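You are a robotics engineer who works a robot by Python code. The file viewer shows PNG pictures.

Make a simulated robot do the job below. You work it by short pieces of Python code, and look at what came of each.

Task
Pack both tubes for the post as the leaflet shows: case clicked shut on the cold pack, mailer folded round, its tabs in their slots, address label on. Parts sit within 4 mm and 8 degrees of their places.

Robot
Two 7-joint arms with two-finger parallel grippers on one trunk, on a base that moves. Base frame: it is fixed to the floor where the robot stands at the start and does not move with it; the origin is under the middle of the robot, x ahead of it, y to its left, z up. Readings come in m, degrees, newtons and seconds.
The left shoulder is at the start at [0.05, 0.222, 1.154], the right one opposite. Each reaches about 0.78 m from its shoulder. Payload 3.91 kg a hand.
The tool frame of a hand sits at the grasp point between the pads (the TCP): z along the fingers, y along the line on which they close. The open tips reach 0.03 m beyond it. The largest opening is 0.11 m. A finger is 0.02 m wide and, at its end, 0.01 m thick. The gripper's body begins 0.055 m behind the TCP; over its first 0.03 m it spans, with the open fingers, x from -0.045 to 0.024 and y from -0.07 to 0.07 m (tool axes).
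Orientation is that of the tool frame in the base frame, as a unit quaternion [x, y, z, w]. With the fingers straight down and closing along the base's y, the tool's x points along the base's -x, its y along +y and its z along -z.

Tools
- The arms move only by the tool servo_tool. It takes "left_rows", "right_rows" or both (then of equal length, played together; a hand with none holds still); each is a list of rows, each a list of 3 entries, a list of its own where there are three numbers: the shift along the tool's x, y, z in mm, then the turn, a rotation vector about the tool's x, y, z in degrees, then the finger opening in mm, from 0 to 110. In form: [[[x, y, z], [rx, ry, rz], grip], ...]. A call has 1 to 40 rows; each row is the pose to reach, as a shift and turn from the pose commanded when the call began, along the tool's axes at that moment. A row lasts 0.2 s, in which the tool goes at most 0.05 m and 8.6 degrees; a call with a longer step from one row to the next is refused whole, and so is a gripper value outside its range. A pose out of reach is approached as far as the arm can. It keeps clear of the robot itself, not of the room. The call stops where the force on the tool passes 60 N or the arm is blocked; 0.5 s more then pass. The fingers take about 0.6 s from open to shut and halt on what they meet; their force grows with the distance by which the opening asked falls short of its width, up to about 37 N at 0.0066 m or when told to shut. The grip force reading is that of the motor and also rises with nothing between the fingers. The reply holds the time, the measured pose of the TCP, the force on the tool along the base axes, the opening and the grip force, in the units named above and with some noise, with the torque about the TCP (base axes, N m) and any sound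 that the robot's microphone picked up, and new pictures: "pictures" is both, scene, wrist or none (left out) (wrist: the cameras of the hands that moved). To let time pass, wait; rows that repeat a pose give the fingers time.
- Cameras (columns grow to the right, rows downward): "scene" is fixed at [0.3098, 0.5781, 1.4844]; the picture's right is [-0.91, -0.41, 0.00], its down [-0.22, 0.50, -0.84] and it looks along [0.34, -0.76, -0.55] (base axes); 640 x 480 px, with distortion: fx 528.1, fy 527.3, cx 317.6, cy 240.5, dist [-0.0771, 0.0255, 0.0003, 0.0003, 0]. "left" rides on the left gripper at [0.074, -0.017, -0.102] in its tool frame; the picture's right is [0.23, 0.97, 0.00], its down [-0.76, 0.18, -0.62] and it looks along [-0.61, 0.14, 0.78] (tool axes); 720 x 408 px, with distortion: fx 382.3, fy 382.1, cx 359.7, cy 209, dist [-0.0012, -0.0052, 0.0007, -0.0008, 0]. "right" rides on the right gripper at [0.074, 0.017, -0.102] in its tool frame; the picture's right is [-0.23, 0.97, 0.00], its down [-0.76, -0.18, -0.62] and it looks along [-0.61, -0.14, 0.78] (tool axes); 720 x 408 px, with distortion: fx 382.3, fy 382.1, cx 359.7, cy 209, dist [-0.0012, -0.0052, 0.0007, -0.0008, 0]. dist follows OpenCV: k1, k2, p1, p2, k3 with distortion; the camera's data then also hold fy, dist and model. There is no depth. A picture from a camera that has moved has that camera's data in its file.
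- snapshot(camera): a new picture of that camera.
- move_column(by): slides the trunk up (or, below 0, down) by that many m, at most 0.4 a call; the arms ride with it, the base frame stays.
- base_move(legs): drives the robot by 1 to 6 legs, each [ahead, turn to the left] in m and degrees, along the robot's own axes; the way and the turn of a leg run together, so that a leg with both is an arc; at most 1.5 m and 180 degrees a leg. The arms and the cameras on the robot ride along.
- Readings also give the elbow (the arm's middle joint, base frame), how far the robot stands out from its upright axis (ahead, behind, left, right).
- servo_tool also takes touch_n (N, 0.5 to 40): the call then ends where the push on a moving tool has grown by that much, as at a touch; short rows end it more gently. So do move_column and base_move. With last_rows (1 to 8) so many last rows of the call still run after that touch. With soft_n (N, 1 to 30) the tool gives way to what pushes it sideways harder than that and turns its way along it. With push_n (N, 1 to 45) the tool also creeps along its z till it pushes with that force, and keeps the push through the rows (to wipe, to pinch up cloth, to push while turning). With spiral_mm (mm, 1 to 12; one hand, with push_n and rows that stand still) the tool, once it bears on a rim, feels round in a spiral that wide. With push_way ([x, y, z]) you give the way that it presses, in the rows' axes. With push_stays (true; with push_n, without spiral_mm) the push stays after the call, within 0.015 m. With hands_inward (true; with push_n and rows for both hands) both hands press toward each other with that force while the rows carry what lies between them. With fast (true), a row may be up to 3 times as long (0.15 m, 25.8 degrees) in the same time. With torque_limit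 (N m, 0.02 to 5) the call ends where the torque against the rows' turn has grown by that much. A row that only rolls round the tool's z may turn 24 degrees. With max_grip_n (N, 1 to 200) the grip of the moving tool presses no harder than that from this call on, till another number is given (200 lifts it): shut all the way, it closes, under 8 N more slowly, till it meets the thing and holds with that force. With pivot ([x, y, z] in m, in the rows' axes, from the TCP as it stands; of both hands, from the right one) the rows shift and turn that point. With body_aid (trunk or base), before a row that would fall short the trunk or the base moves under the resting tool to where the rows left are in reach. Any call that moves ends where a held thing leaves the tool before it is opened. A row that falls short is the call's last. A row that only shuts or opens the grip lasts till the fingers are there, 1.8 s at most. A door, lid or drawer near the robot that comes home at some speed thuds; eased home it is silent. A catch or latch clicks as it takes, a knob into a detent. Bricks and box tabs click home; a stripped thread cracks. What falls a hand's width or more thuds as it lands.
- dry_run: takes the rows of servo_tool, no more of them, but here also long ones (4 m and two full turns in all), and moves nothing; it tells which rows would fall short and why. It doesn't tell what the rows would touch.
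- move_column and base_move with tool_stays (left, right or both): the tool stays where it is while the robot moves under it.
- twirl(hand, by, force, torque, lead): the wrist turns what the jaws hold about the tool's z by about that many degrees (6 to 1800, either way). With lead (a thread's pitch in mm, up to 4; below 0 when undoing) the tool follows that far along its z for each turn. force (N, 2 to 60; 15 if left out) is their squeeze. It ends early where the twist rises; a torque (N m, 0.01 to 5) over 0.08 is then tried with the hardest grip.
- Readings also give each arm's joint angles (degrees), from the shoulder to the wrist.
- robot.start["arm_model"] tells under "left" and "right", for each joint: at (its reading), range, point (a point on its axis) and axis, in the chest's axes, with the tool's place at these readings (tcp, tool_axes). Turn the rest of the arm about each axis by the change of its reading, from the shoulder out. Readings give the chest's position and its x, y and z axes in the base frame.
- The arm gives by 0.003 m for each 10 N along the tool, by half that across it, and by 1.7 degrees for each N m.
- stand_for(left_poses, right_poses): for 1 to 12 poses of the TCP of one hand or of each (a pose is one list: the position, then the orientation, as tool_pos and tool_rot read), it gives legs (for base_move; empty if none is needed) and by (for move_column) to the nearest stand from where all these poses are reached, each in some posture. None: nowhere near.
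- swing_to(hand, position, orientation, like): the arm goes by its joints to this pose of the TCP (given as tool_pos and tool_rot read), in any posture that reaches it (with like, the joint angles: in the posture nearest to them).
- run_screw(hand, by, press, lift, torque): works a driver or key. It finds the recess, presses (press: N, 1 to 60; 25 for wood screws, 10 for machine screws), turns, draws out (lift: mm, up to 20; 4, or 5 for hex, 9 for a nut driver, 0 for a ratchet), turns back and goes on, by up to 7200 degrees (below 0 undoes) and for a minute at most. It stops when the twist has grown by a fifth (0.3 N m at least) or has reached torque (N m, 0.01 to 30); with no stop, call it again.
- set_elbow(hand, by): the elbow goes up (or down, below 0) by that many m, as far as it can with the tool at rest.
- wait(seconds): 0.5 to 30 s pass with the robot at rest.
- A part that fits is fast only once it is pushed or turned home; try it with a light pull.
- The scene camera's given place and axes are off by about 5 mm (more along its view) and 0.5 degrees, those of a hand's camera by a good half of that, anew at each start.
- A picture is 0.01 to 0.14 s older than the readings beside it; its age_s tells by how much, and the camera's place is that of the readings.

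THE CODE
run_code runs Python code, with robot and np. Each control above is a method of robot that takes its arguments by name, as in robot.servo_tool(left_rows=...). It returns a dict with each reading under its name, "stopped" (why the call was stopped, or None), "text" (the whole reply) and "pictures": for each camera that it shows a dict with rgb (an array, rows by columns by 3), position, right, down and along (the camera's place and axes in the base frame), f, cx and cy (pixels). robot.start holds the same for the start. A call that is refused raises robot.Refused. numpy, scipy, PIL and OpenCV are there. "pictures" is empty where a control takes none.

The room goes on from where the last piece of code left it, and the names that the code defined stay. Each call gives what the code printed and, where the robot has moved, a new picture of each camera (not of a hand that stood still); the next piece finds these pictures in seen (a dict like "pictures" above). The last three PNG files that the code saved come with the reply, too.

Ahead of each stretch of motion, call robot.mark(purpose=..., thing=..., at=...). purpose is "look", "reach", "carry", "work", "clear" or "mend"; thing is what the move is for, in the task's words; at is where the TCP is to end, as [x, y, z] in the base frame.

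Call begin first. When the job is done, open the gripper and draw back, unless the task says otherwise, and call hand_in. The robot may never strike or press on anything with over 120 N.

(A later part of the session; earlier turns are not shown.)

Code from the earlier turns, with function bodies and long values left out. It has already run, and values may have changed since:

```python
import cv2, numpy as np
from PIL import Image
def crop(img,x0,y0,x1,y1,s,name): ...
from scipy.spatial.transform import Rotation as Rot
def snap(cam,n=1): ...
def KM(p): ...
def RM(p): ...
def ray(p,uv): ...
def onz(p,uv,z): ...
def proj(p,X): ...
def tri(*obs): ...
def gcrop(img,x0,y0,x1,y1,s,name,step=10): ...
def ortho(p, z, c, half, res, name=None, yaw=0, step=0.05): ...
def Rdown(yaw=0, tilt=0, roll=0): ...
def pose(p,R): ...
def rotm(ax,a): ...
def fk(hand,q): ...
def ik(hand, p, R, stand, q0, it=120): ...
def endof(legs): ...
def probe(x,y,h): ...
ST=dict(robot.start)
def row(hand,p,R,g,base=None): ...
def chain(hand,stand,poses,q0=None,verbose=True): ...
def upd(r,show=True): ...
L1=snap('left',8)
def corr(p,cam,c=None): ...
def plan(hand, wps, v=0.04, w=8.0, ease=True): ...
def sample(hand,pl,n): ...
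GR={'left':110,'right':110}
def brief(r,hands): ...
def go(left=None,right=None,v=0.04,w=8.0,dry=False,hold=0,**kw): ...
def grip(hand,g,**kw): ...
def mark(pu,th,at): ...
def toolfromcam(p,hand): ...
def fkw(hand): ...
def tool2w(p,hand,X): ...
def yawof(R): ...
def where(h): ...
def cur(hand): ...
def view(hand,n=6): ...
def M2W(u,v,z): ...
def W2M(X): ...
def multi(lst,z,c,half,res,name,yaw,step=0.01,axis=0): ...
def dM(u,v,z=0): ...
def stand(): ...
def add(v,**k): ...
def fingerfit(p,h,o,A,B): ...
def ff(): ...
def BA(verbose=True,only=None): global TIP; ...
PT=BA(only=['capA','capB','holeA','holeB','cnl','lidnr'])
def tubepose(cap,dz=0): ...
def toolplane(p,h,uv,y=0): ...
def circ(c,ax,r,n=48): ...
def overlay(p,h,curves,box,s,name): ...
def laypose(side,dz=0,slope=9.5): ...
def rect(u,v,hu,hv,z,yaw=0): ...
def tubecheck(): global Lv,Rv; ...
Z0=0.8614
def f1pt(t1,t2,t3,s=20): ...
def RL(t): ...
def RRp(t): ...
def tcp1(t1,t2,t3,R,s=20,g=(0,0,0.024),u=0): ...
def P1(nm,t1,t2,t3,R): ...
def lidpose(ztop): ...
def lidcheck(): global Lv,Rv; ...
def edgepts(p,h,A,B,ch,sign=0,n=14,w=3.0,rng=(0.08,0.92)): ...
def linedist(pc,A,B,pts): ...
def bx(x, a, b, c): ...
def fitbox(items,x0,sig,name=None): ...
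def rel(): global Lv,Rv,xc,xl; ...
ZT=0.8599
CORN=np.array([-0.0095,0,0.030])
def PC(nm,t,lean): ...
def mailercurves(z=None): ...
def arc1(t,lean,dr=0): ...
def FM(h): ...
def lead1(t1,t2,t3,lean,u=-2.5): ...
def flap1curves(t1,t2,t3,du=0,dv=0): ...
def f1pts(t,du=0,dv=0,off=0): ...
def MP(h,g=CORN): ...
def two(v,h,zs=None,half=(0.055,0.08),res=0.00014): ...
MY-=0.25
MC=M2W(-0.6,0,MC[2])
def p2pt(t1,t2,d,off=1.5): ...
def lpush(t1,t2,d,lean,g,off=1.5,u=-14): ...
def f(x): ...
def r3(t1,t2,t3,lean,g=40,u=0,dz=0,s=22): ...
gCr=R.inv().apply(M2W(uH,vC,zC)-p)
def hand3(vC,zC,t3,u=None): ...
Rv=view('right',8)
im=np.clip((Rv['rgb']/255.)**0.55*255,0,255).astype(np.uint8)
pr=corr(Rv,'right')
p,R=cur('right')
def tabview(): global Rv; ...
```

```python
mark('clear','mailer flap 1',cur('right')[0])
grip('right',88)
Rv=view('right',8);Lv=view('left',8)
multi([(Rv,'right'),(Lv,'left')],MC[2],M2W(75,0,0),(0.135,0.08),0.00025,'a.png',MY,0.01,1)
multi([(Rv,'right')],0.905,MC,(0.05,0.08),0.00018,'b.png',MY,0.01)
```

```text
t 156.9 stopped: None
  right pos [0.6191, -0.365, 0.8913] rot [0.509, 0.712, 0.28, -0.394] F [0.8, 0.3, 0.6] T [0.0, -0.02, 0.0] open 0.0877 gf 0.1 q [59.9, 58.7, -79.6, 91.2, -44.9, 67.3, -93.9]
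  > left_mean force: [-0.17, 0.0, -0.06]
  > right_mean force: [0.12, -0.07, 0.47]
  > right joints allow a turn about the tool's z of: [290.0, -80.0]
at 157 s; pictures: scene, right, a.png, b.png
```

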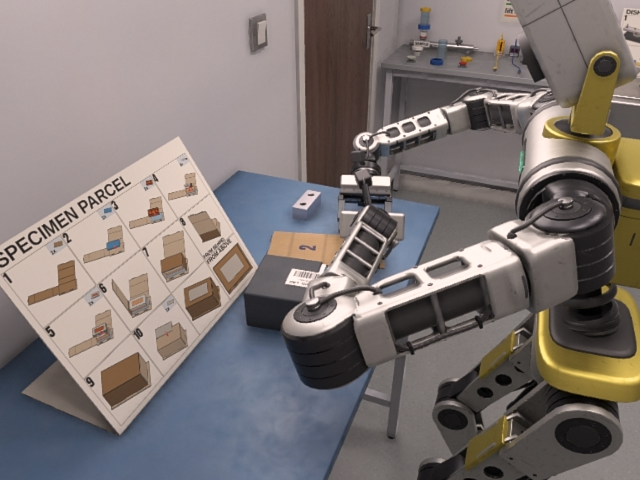

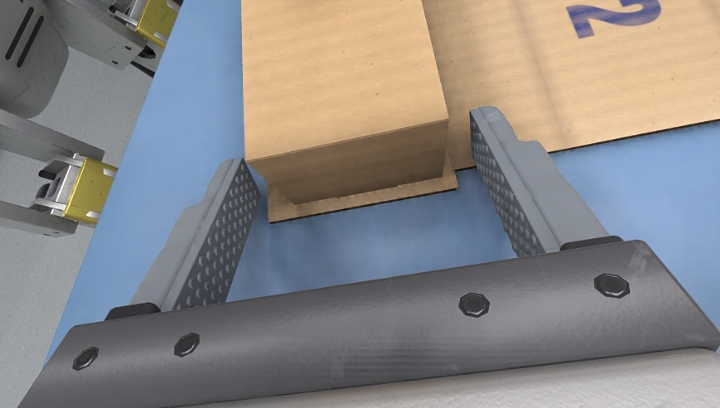

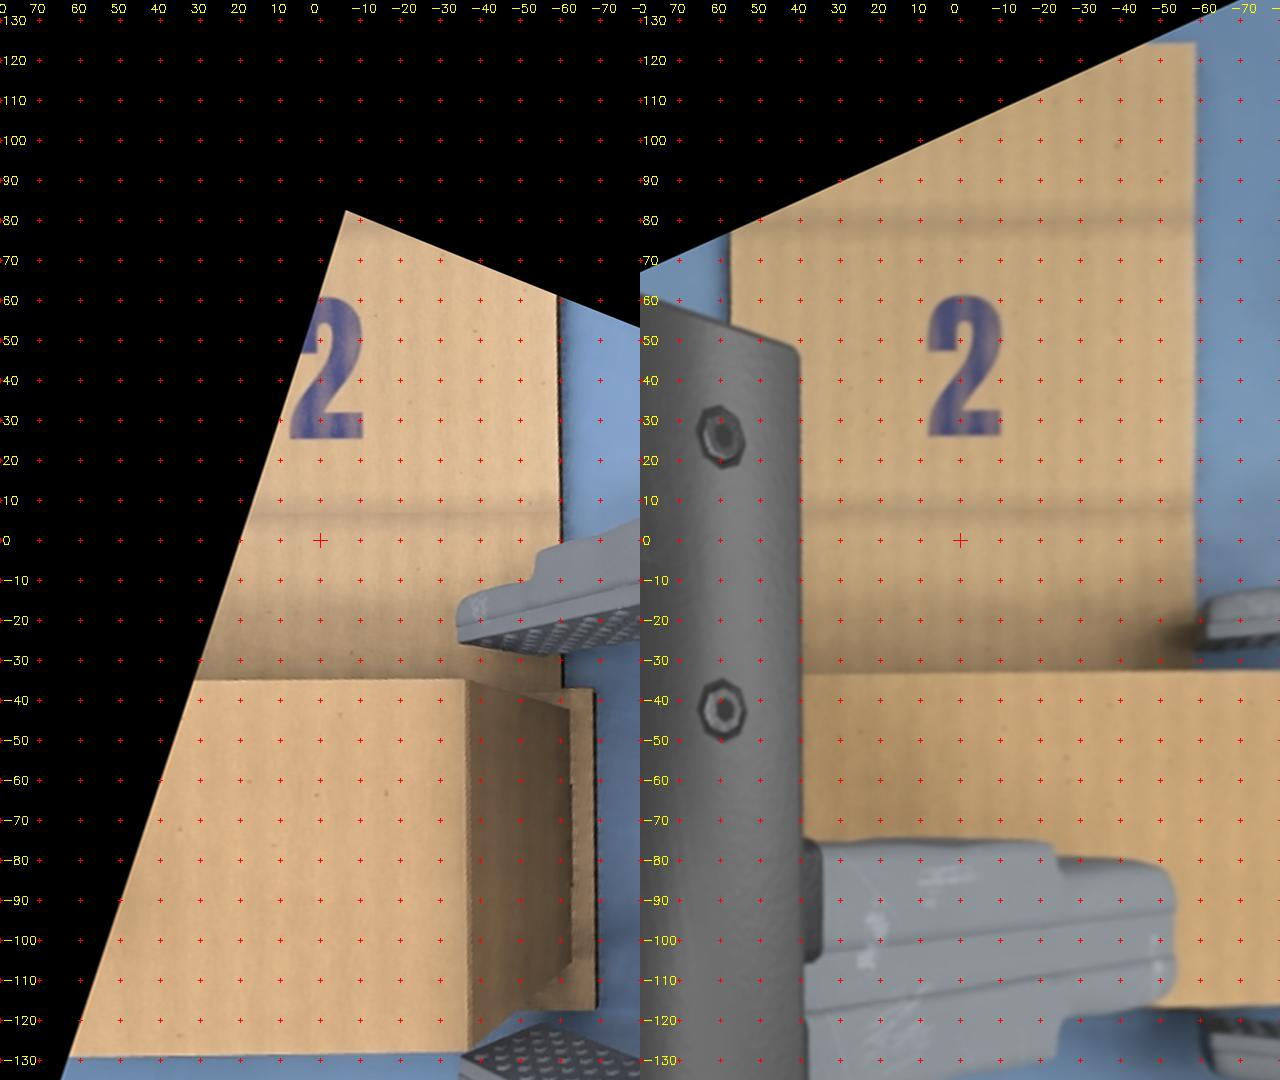

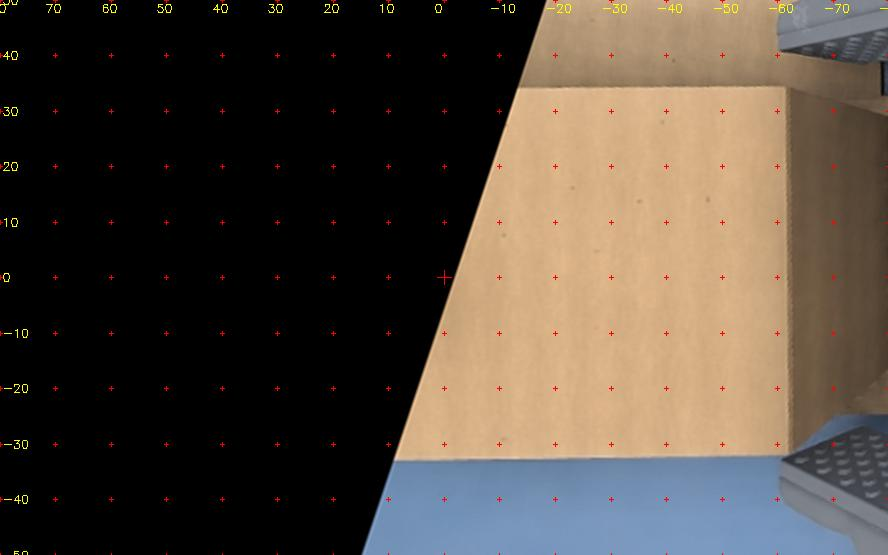

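```python
MC=M2W(1.0,-1.4,MC[2]);MY+=0.35
def R2(psi,lean=0):
    # psi>0: hand leans toward the robot ; lean<0: hand leans to the right
    return Rot.from_rotvec(-dM(0,1000)*np.radians(psi))*RRp(lean)
def f2pt(t1,t2,t3,s=0):
    a=np.radians([t1,t2,t3]);L=np.array([45,72,s]);return 36+L@np.cos(a),Z0+L@np.sin(a)/1000
def pin2(t1,t2,t3,v=-4,s=54,lean=0):
    u,z=f2pt(t1,t2,t3,s);return (M2W(u,v,z),R2(t3-90,lean),0)
st=stand()
e0=(M2W(156,-4,ZT+0.0335),R2(-3))
chain('right',st,[('up',M2W(60,-70,0.97),RRp(-35)),('edge',*e0)]+[(str(t),*pin2(*t)[:2]) for t in[(0,0,90),(0,0,120),(30,50,135),(50,85,145),(50,85,160),(60,100,170)]])
chain('left',st,[('hold',M2W(0,12,0.905)-RL(55).apply(CORN),RL(55)),('behind',M2W(85,35,0.935)-RL(45).apply(CORN),RL(45)),('top',M2W(5,35,0.91)-RL(45).apply(CORN),RL(45))])
print([W2M(x) for x in[PT['rk1'],PT['rk4'],PT['rk3'],onz(corr(L1,'left'),(313,71.5),ZT+0.002)]])
```

```text
right up [ 81.  50. -83.  92. -64.  76. -68.] err 0.000 max 0.000 [ 0.49 -0.63  1.12]
   right edge [ 87.  13. -99.  63. -87.  82. -55.] err 0.000 max 0.000 [ 0.57 -0.46  1.13]
   right (0, 0, 90) [ 89.  16. -99.  70. -88.  81. -52.] err 0.000 max 0.000 [ 0.57 -0.48  1.15]
   right (0, 0, 120) [  85.   32. -100.  105. -125.   65.  -23.] err 0.000 max 0.000 [ 0.55 -0.56  1.13]
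   right (30, 50, 135) [  89.   41.  -99.  126. -141.   71.   -9.] err 0.000 max 0.000 [ 0.52 -0.6   1.15]
   right (50, 85, 145) [  88.   48. -101.  143. -156.   79.   -0.] err 0.000 max 0.000 [ 0.5  -0.62  1.14]
   right (50, 85, 160) [ 122.   14. -146.  143. -163.   86.   58.] err 0.053 max 0.079 [ 0.54 -0.48  1.29]
   right (60, 100, 170) [ 124.  -21. -146.  143. -163.  106.   96.] err 0.124 max 0.124 [ 0.5  -0.3   1.29]
   left hold [  56.   31.  -78.  118. -128.   43.   11.] err 0.000 max 0.000 [0.46 0.16 1.01]
   left behind [  71.   31.  -78.  105. -102.   51.   -5.] err 0.000 max 0.000 [0.49 0.17 1.07]
   left top [  67.   31.  -83.  119. -120.   51.   14.] err 0.000 max 0.000 [0.48 0.16 1.05]
[array([ 163.8, -124. ,  891.2]), array([ 137.6, -209.2,  891.5]), array([ 104.1, -199. ,  891.3]), array([203.4,  88.3, 861.9])]
at 157 s; pictures: none, as the robot has not moved
```

```python
FAR=lambda o:np.array([0.0005,o/2000,0.030])
Re=R2(-3.5);ep=M2W(204,-2,ZT+0.011)-Re.apply(FAR(88))
mark('reach','mailer flap 2',ep-[0,0,0.0105])
p,R=cur('right');hp=M2W(-4,12,0.905)-RL(58).apply(CORN)
go(right=[(p+dM(0,-22,22),R,88),(M2W(45,-85,0.96),RRp(-40),88),(ep+dM(-12,-10,40),R2(-3,-5),88),(ep,Re,88)],left=[(hp+[0,0,0.008],RL(58),0)])
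print(MP('right',FAR(88)),MP('left'));where('right')
Rv=view('right',8);multi([(Rv,'right')],MC[2],M2W(170,0,0),(0.08,0.08),0.00018,'a.png',MY,0.01)
```

```text
t 159.4 stopped: None
  left pos [0.5811, -0.2651, 0.9379] rot [0.711, -0.508, 0.395, 0.283] F [0.4, 0.0, 0.5] T [0.02, 0.0, 0.03] open 0.0 gf 28.8 q [72.9, 32.7, -96.5, 119.5, -135.8, 28.7, 30.2]
  right pos [0.7489, -0.2423, 0.903] rot [0.581, 0.813, -0.029, -0.017] F [0.2, 0.6, -0.7] T [0.01, 0.02, 0.02] open 0.0877 gf 0.1 q [86.6, 11.3, -97.2, 60.3, -87.0, 84.8, -56.4]
  > left joints allow a turn about the tool's z of: [240.0, -200.0]
  > right joints allow a turn about the tool's z of: [230.0, -110.0]
[204.   -2.3 870.4] [ -4.1  11.3 914.9]
  cam-derived right [ 0.7495 -0.2429  0.9033] yaw -71.1 z-axis [-0.0621 -0.0255 -0.9977]
at 159 s; pictures: scene, right, left, a.png
```

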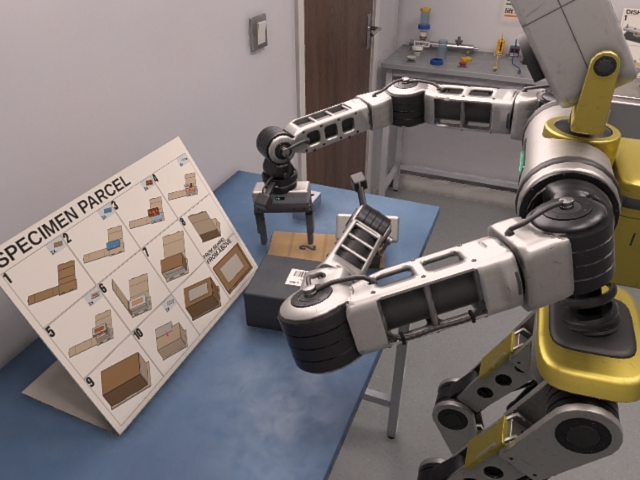

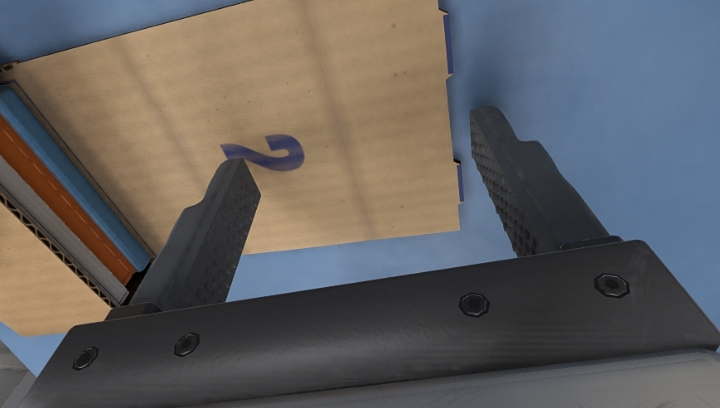

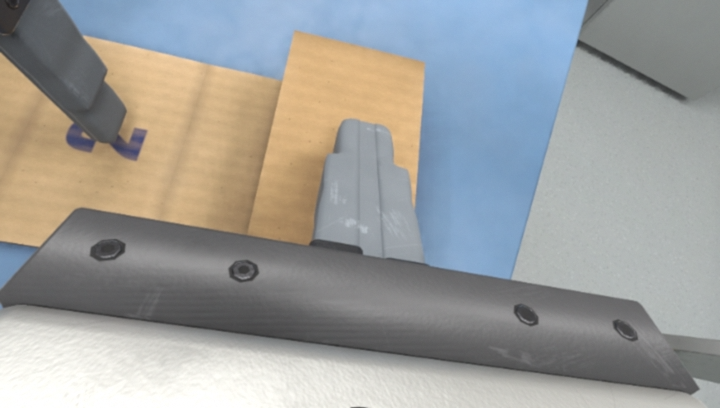

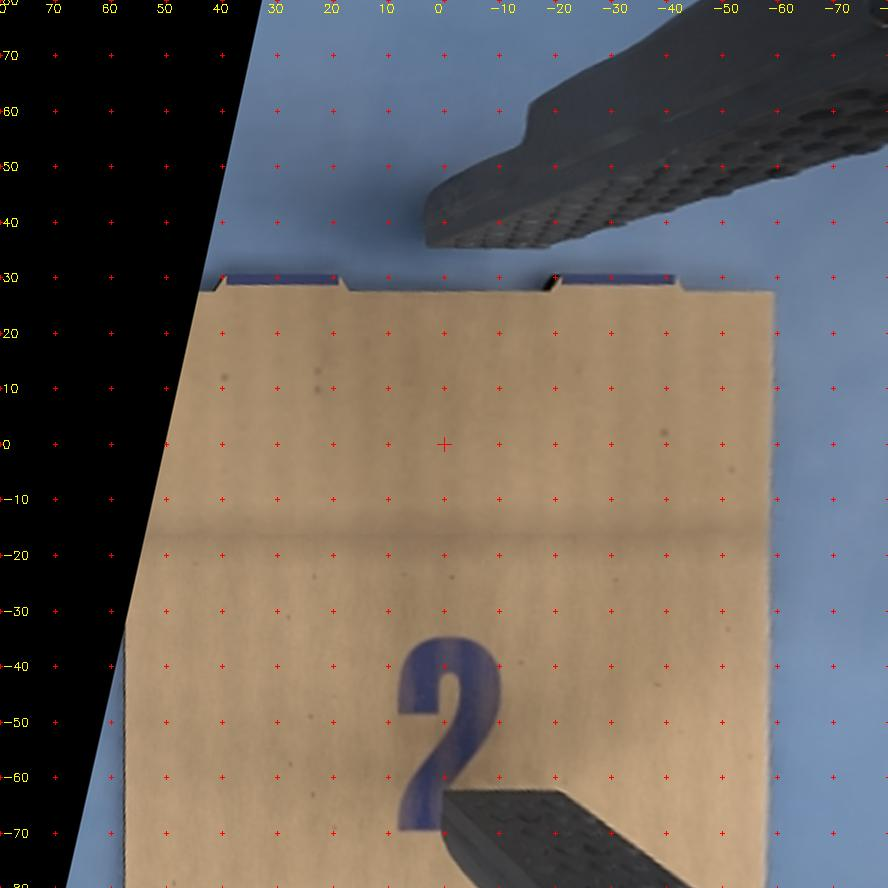

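```python
R14=Rv
mark('work','mailer',hp)
p,R=cur('left')
go(left=[(p+dM(0,0,-15),R,0)],v=0.003,touch_n=3);print(MP('left'))
r=robot.servo_tool(left_rows=[[[0,0,0],[0,0,0],0]]*2,push_n=6,push_way=list(map(float,R.inv().apply([0,0,-1]))),push_stays=True);upd(r,False);brief(r,['left'])
p,R=cur('right')
mark('reach','mailer flap 2',p+dM(-2,0,-10))
go(right=[(p+dM(-2,0,-5),R,88),(p+dM(-2,0,-15),R,88)],v=0.002,touch_n=2.5);print(MP('right',FAR(88)))
r=robot.servo_tool(right_rows=[[[0,0,0],[0,0,0],72]]*3,max_grip_n=3);upd(r,False);GR['right']=72;brief(r,['right']);print(FM('right'),FM('left'),MP('right',FAR(ST['right_opening']*1000)))
```

```text
t 161.1 stopped: stopped in row 6 (left hand): the force on the tool changed by as much as was asked; the commanded pose now lies on the row's line, as far along as the tool got
  left pos [0.5809, -0.2655, 0.9289] rot [0.712, -0.508, 0.394, 0.283] F [0.1, 0.6, 0.9] T [-0.04, -0.03, 0.01] open 0.0 gf 28.7 q [71.1, 32.6, -96.3, 119.0, -137.1, 28.5, 29.9]
  > left joints allow a turn about the tool's z of: [240.0, -200.0]
  > stopped in row 6 (left hand): the force on the tool changed by as much as was asked; the commanded pose now lies on the row's line, as far along as the tool got
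[ -5.4  10.8 905.4]
t 161.7 stopped: None
  left pos [0.5805, -0.2651, 0.9286] rot [0.71, -0.508, 0.397, 0.284] F [0.5, 0.0, 5.2] T [-0.11, -0.05, -0.03] open 0.0 gf 28.9 q [70.8, 32.8, -96.2, 119.0, -137.5, 28.2, 29.7]
  > left_mean force: [0.32, 0.1, 4.05]
  > right_mean force: [-0.07, -0.16, -0.58]
  > left joints allow a turn about the tool's z of: [240.0, -200.0]
t 163.7 stopped: stopped in row 8 (right hand): the force on the tool changed by as much as was asked; the commanded pose now lies on the row's line, as far along as the tool got
  right pos [0.7469, -0.243, 0.8933] rot [0.581, 0.813, -0.028, -0.018] F [0.0, 0.4, -0.4] T [0.01, 0.0, 0.01] open 0.0877 gf 0.0 q [85.7, 11.5, -97.6, 60.6, -87.6, 83.7, -56.3]
  > right joints allow a turn about the tool's z of: [230.0, -110.0]
  > stopped in row 8 (right hand): the force on the tool changed by as much as was asked; the commanded pose now lies on the row's line, as far along as the tool got
[202.2  -2.3 860.6]
t 165.3 stopped: None
  right pos [0.7471, -0.2425, 0.8939] rot [0.581, 0.813, -0.024, -0.016] F [2.2, 0.3, -0.3] T [0.03, -0.09, -0.01] open 0.0722 gf 1.5 q [85.7, 11.6, -97.6, 60.9, -87.8, 83.5, -56.0]
  > left_mean force: [0.21, 0.04, 5.2]
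  > right_mean force: [0.97, 0.43, -0.05]
  > right joints allow a turn about the tool's z of: [230.0, -110.0]
[ 1.06  0.09 -0.05] [ 0.21 -0.03  5.2 ] [194.7  -1.2 862.1]
at 165 s; pictures: scene, right, left
```

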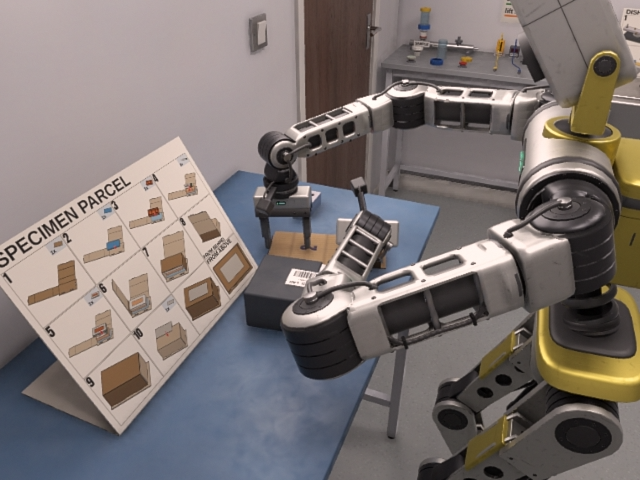

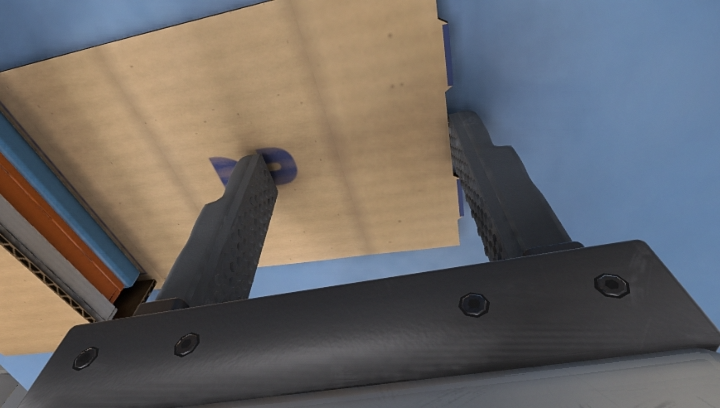

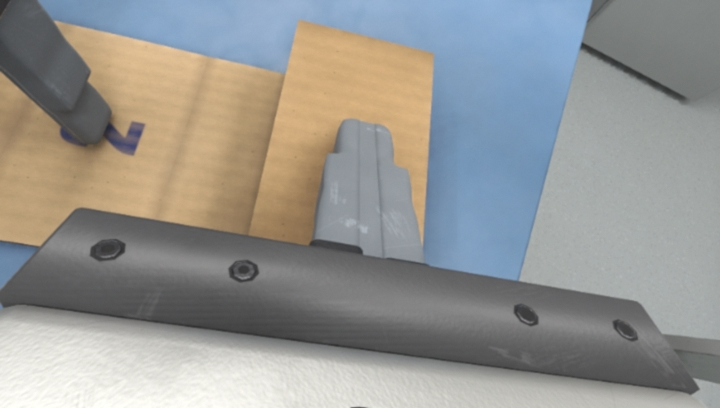

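```python
p,R=cur('right')
mark('work','mailer flap 2',p+dM(-3,0,24))
rows=[row('right',p+dM(du,0,dz),R,g) for du,dz,g in[(0,1.5,68),(0,4,64),(0,7,60),(-0.5,11,56),(-1,15,52),(-1,15,52)]]
r=robot.servo_tool(right_rows=rows);upd(r,False);GR['right']=52;brief(r,['right']);print(FM('right'),FM('left'),MP('right',FAR(ST['right_opening']*1000)))
Sv=view('scene');gcrop(Sv['rgb'],230,170,400,280,7,'b.png')
```

```text
t 167.1 stopped: None
  right pos [0.7473, -0.2439, 0.9089] rot [0.581, 0.813, -0.028, -0.016] F [0.3, 1.7, -0.7] T [0.06, 0.02, 0.03] open 0.052 gf 0.1 q [87.2, 11.8, -97.0, 61.4, -87.0, 85.2, -55.8]
  > right joints allow a turn about the tool's z of: [230.0, -110.0]
[ 1.06  0.09 -0.05] [ 0.21 -0.03  5.2 ] [184.1  -3.  877.1]
at 167 s; pictures: scene, right, b.png
```

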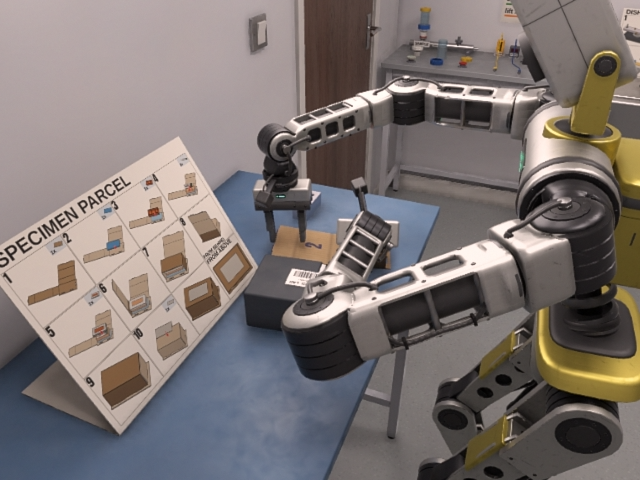

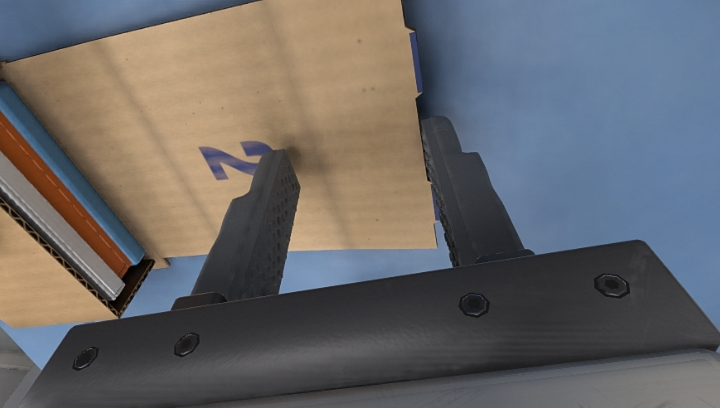

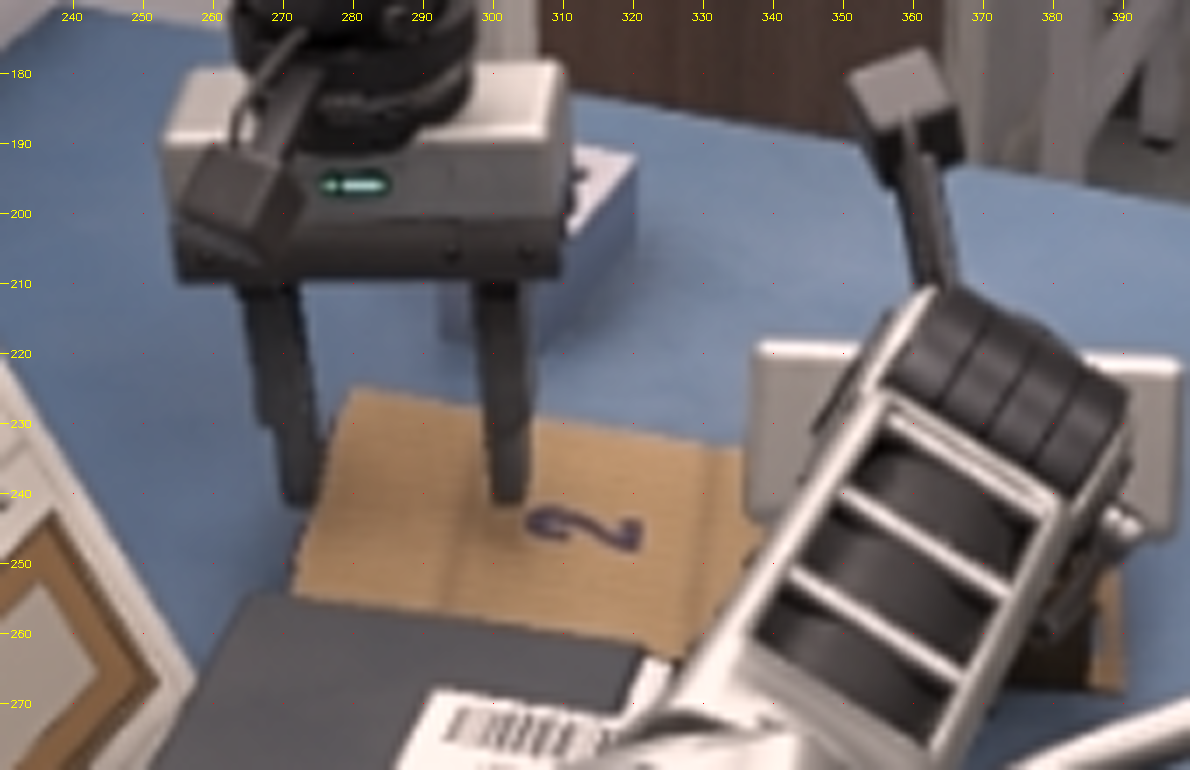

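```python
print(r['text'])
print(MP('left'))
Lv=view('left');Rv=view('right',8)
Image.fromarray(Lv['rgb']).save('a.png')
gcrop(Rv['rgb'],0,0,480,340,3,'b.png',20)
gcrop(Sv['rgb'],320,230,410,285,12,'c.png',5)
```

```text
t: 167.1
left_tool_pos: [0.5799, -0.2652, 0.9283]
left_tool_rot: [0.709, -0.507, 0.399, 0.285]
left_wrist_force: [-0.5, 0.1, 6.0]
left_still pressing with: 6
left_wrist_torque: [-0.16, -0.06, 0.01]
left_opening: 0.0
left_finger_force: 28.9
left_joint angles: [70.6, 32.8, -96.1, 119.0, -137.6, 28.1, 29.6]
left_elbow: [0.485, 0.1726, 1.064]
right_tool_pos: [0.7473, -0.2439, 0.9089]
right_tool_rot: [0.581, 0.813, -0.028, -0.016]
right_wrist_force: [0.3, 1.7, -0.7]
right_wrist_torque: [0.06, 0.02, 0.03]
right_opening: 0.052
right_finger_force: 0.1
right_joint angles: [87.2, 11.8, -97.0, 61.4, -87.0, 85.2, -55.8]
right_elbow: [0.5718, -0.453, 1.1374]
right joints allow a turn about the tool's z of: [230.0, -110.0]
trunk travel left (down, up): [-0.397, 0.085]
robot x, y, heading: [0.2113, -0.2149, 3.8]
stands out: [0.599, 0.293, 0.426, 0.33]
chest position: [0.2109, -0.2144, 1.1555]
chest axes: [[0.998, 0.0626, 0.0003], [-0.0626, 0.998, -0.0002], [-0.0003, 0.0001, 1.0]]
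[ -4.6  11.6 905. ]
at 167 s; pictures: a.png, b.png, c.png
```

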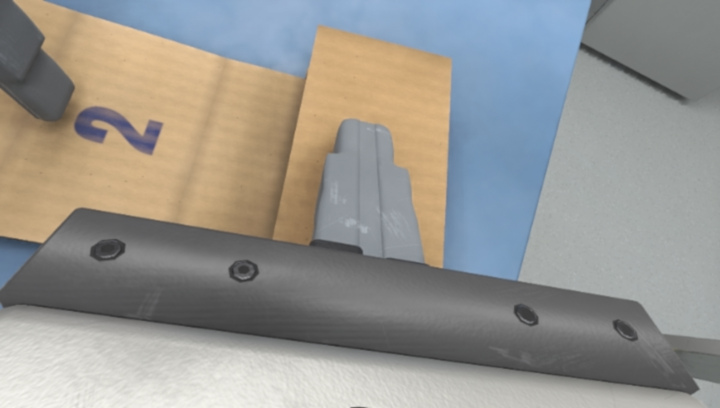

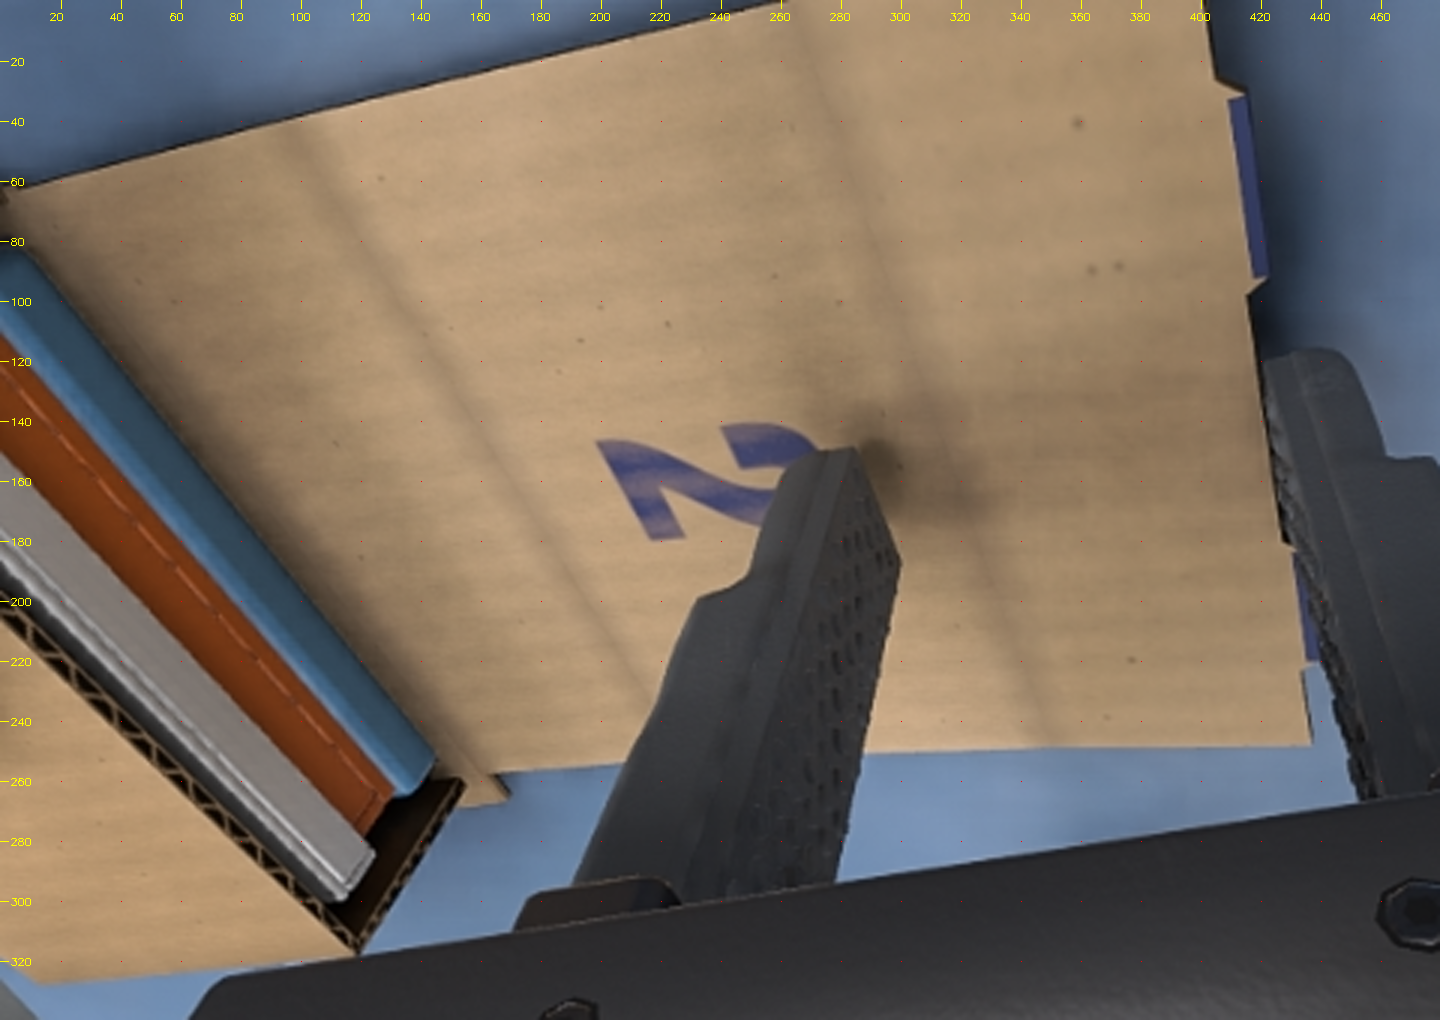

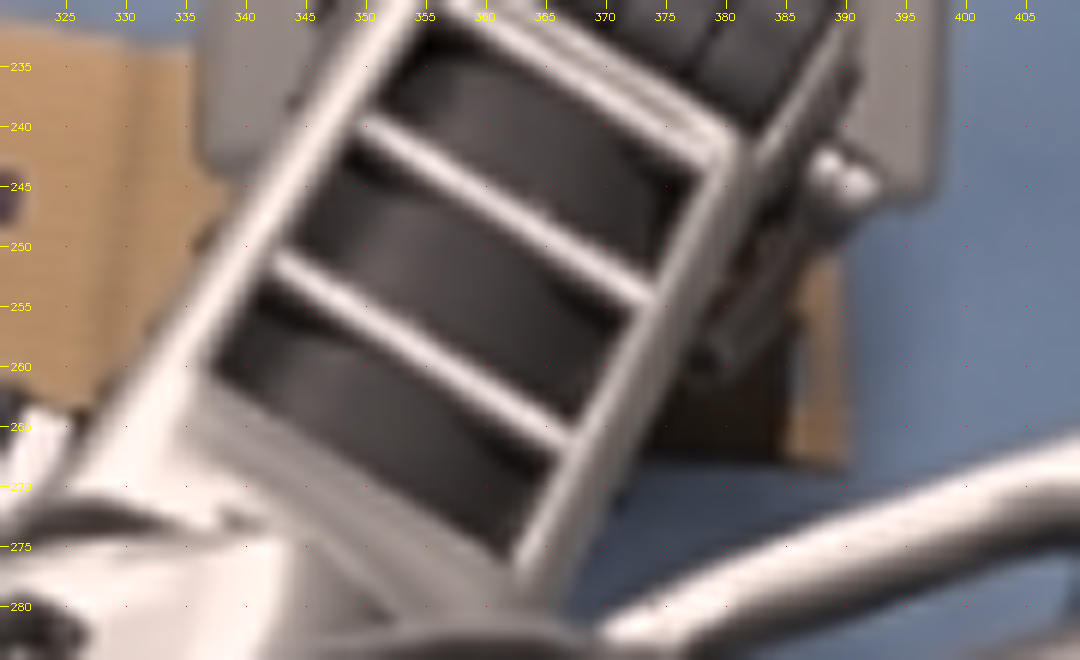

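```python
pl=corr(Lv,'left');a=W2M(onz(pl,(318,26),0.905));b=W2M(onz(pl,(451.5,58.5),0.905));print(a,b)
pr=corr(Rv,'right');print(W2M(onz(pr,(169.5,265),MC[2])))
MC=M2W(-12.3,-0.3,MC[2])
c=MP('right',FAR(52));print(c);v2=c[1]
r0=np.hypot(c[0]-36,c[2]-Z0*1000);a0=np.degrees(np.arctan2(c[2]-Z0*1000,c[0]-36));print(r0,a0)
def arc2(al,r,psi,g,lean=0,v=None,o=52):
    Rr=R2(psi,lean);a=np.radians(al);return (M2W(36+r*np.cos(a),v2 if v is None else v,Z0+r*np.sin(a)/1000)-Rr.apply(FAR(o)),Rr,g)
wps=[arc2(al,r0-(al-a0)*0.1,-3.5,46) for al in np.linspace(a0,46,9)[1:]]
mark('work','mailer flap 2',arc2(88,140,0,46)[0])
go(right=wps,v=0.014,hold=2,max_grip_n=1.5);print(FM('right'),FM('left'),MP('right',FAR(ST['right_opening']*1000)))
Sv=view('scene');gcrop(Sv['rgb'],240,130,410,280,7,'b.png')
Lv=view('left');Image.fromarray(Lv['rgb']).save('a.png')
```

```text
[ 21.6 -55.1 905. ] [-44.8 -55.6 905. ]
[ 27.9 -64.3 862.9]
[196.4  -2.7 877.1]
161.16652878311922 5.59032063999294
t 169.6 stopped: None
  right pos [0.6981, -0.2613, 1.006] rot [0.578, 0.815, -0.024, -0.018] F [0.0, -0.2, 0.5] T [0.0, -0.02, 0.0] open 0.045 gf 0.2 q [96.6, 22.0, -92.2, 81.8, -81.5, 93.6, -45.8]
  > left_mean force: [0.03, -0.47, 6.7]
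  > right_mean force: [0.1, 0.53, 0.16]
  > right joints allow a turn about the tool's z of: [220.0, -120.0]
[0.27 0.47 0.16] [-0.13 -0.45  6.7 ] [140.   -3.6 975. ]
at 170 s; pictures: scene, right, b.png, a.png
```

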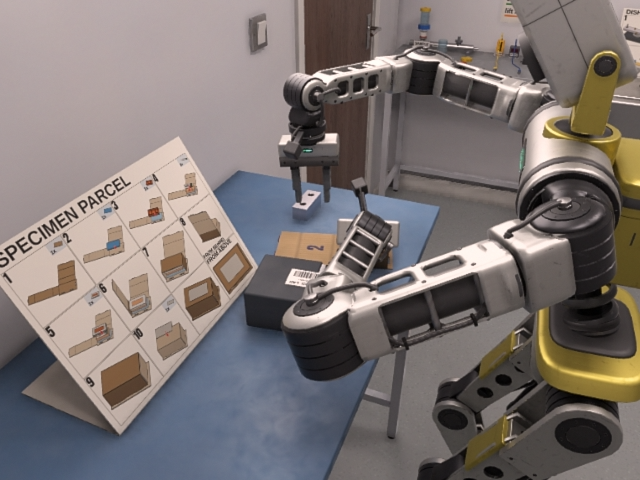

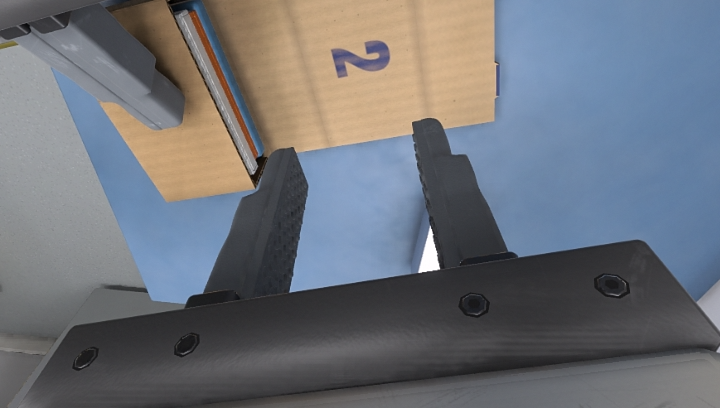

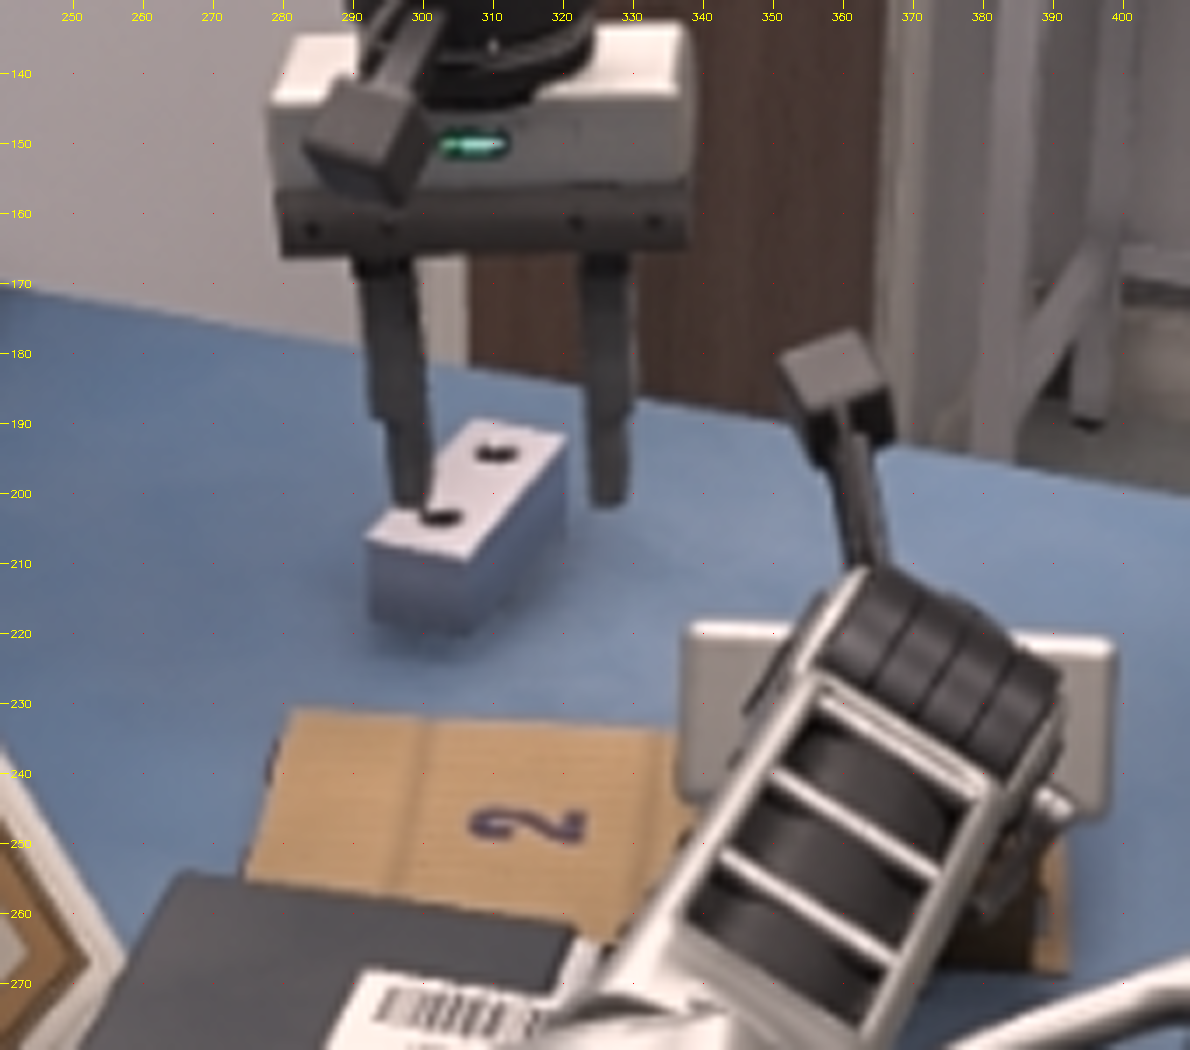

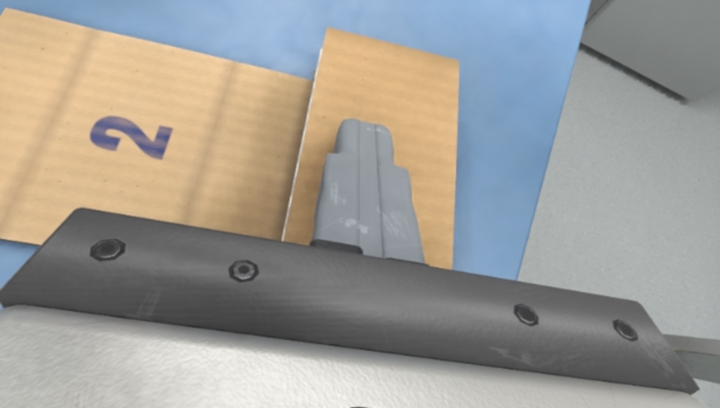

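```python
R15=view('right',10);L15=view('left',10)
gcrop(R15['rgb'],90,0,330,210,5,'a.png',10)
gcrop(R14['rgb'],0,50,200,340,4,'b.png',10)
multi([(R15,'right'),(L15,'left')],MC[2],M2W(75,0,0),(0.135,0.08),0.00025,'c.png',MY,0.01,1)
```

```text
at 170 s; pictures: a.png, b.png, c.png
```

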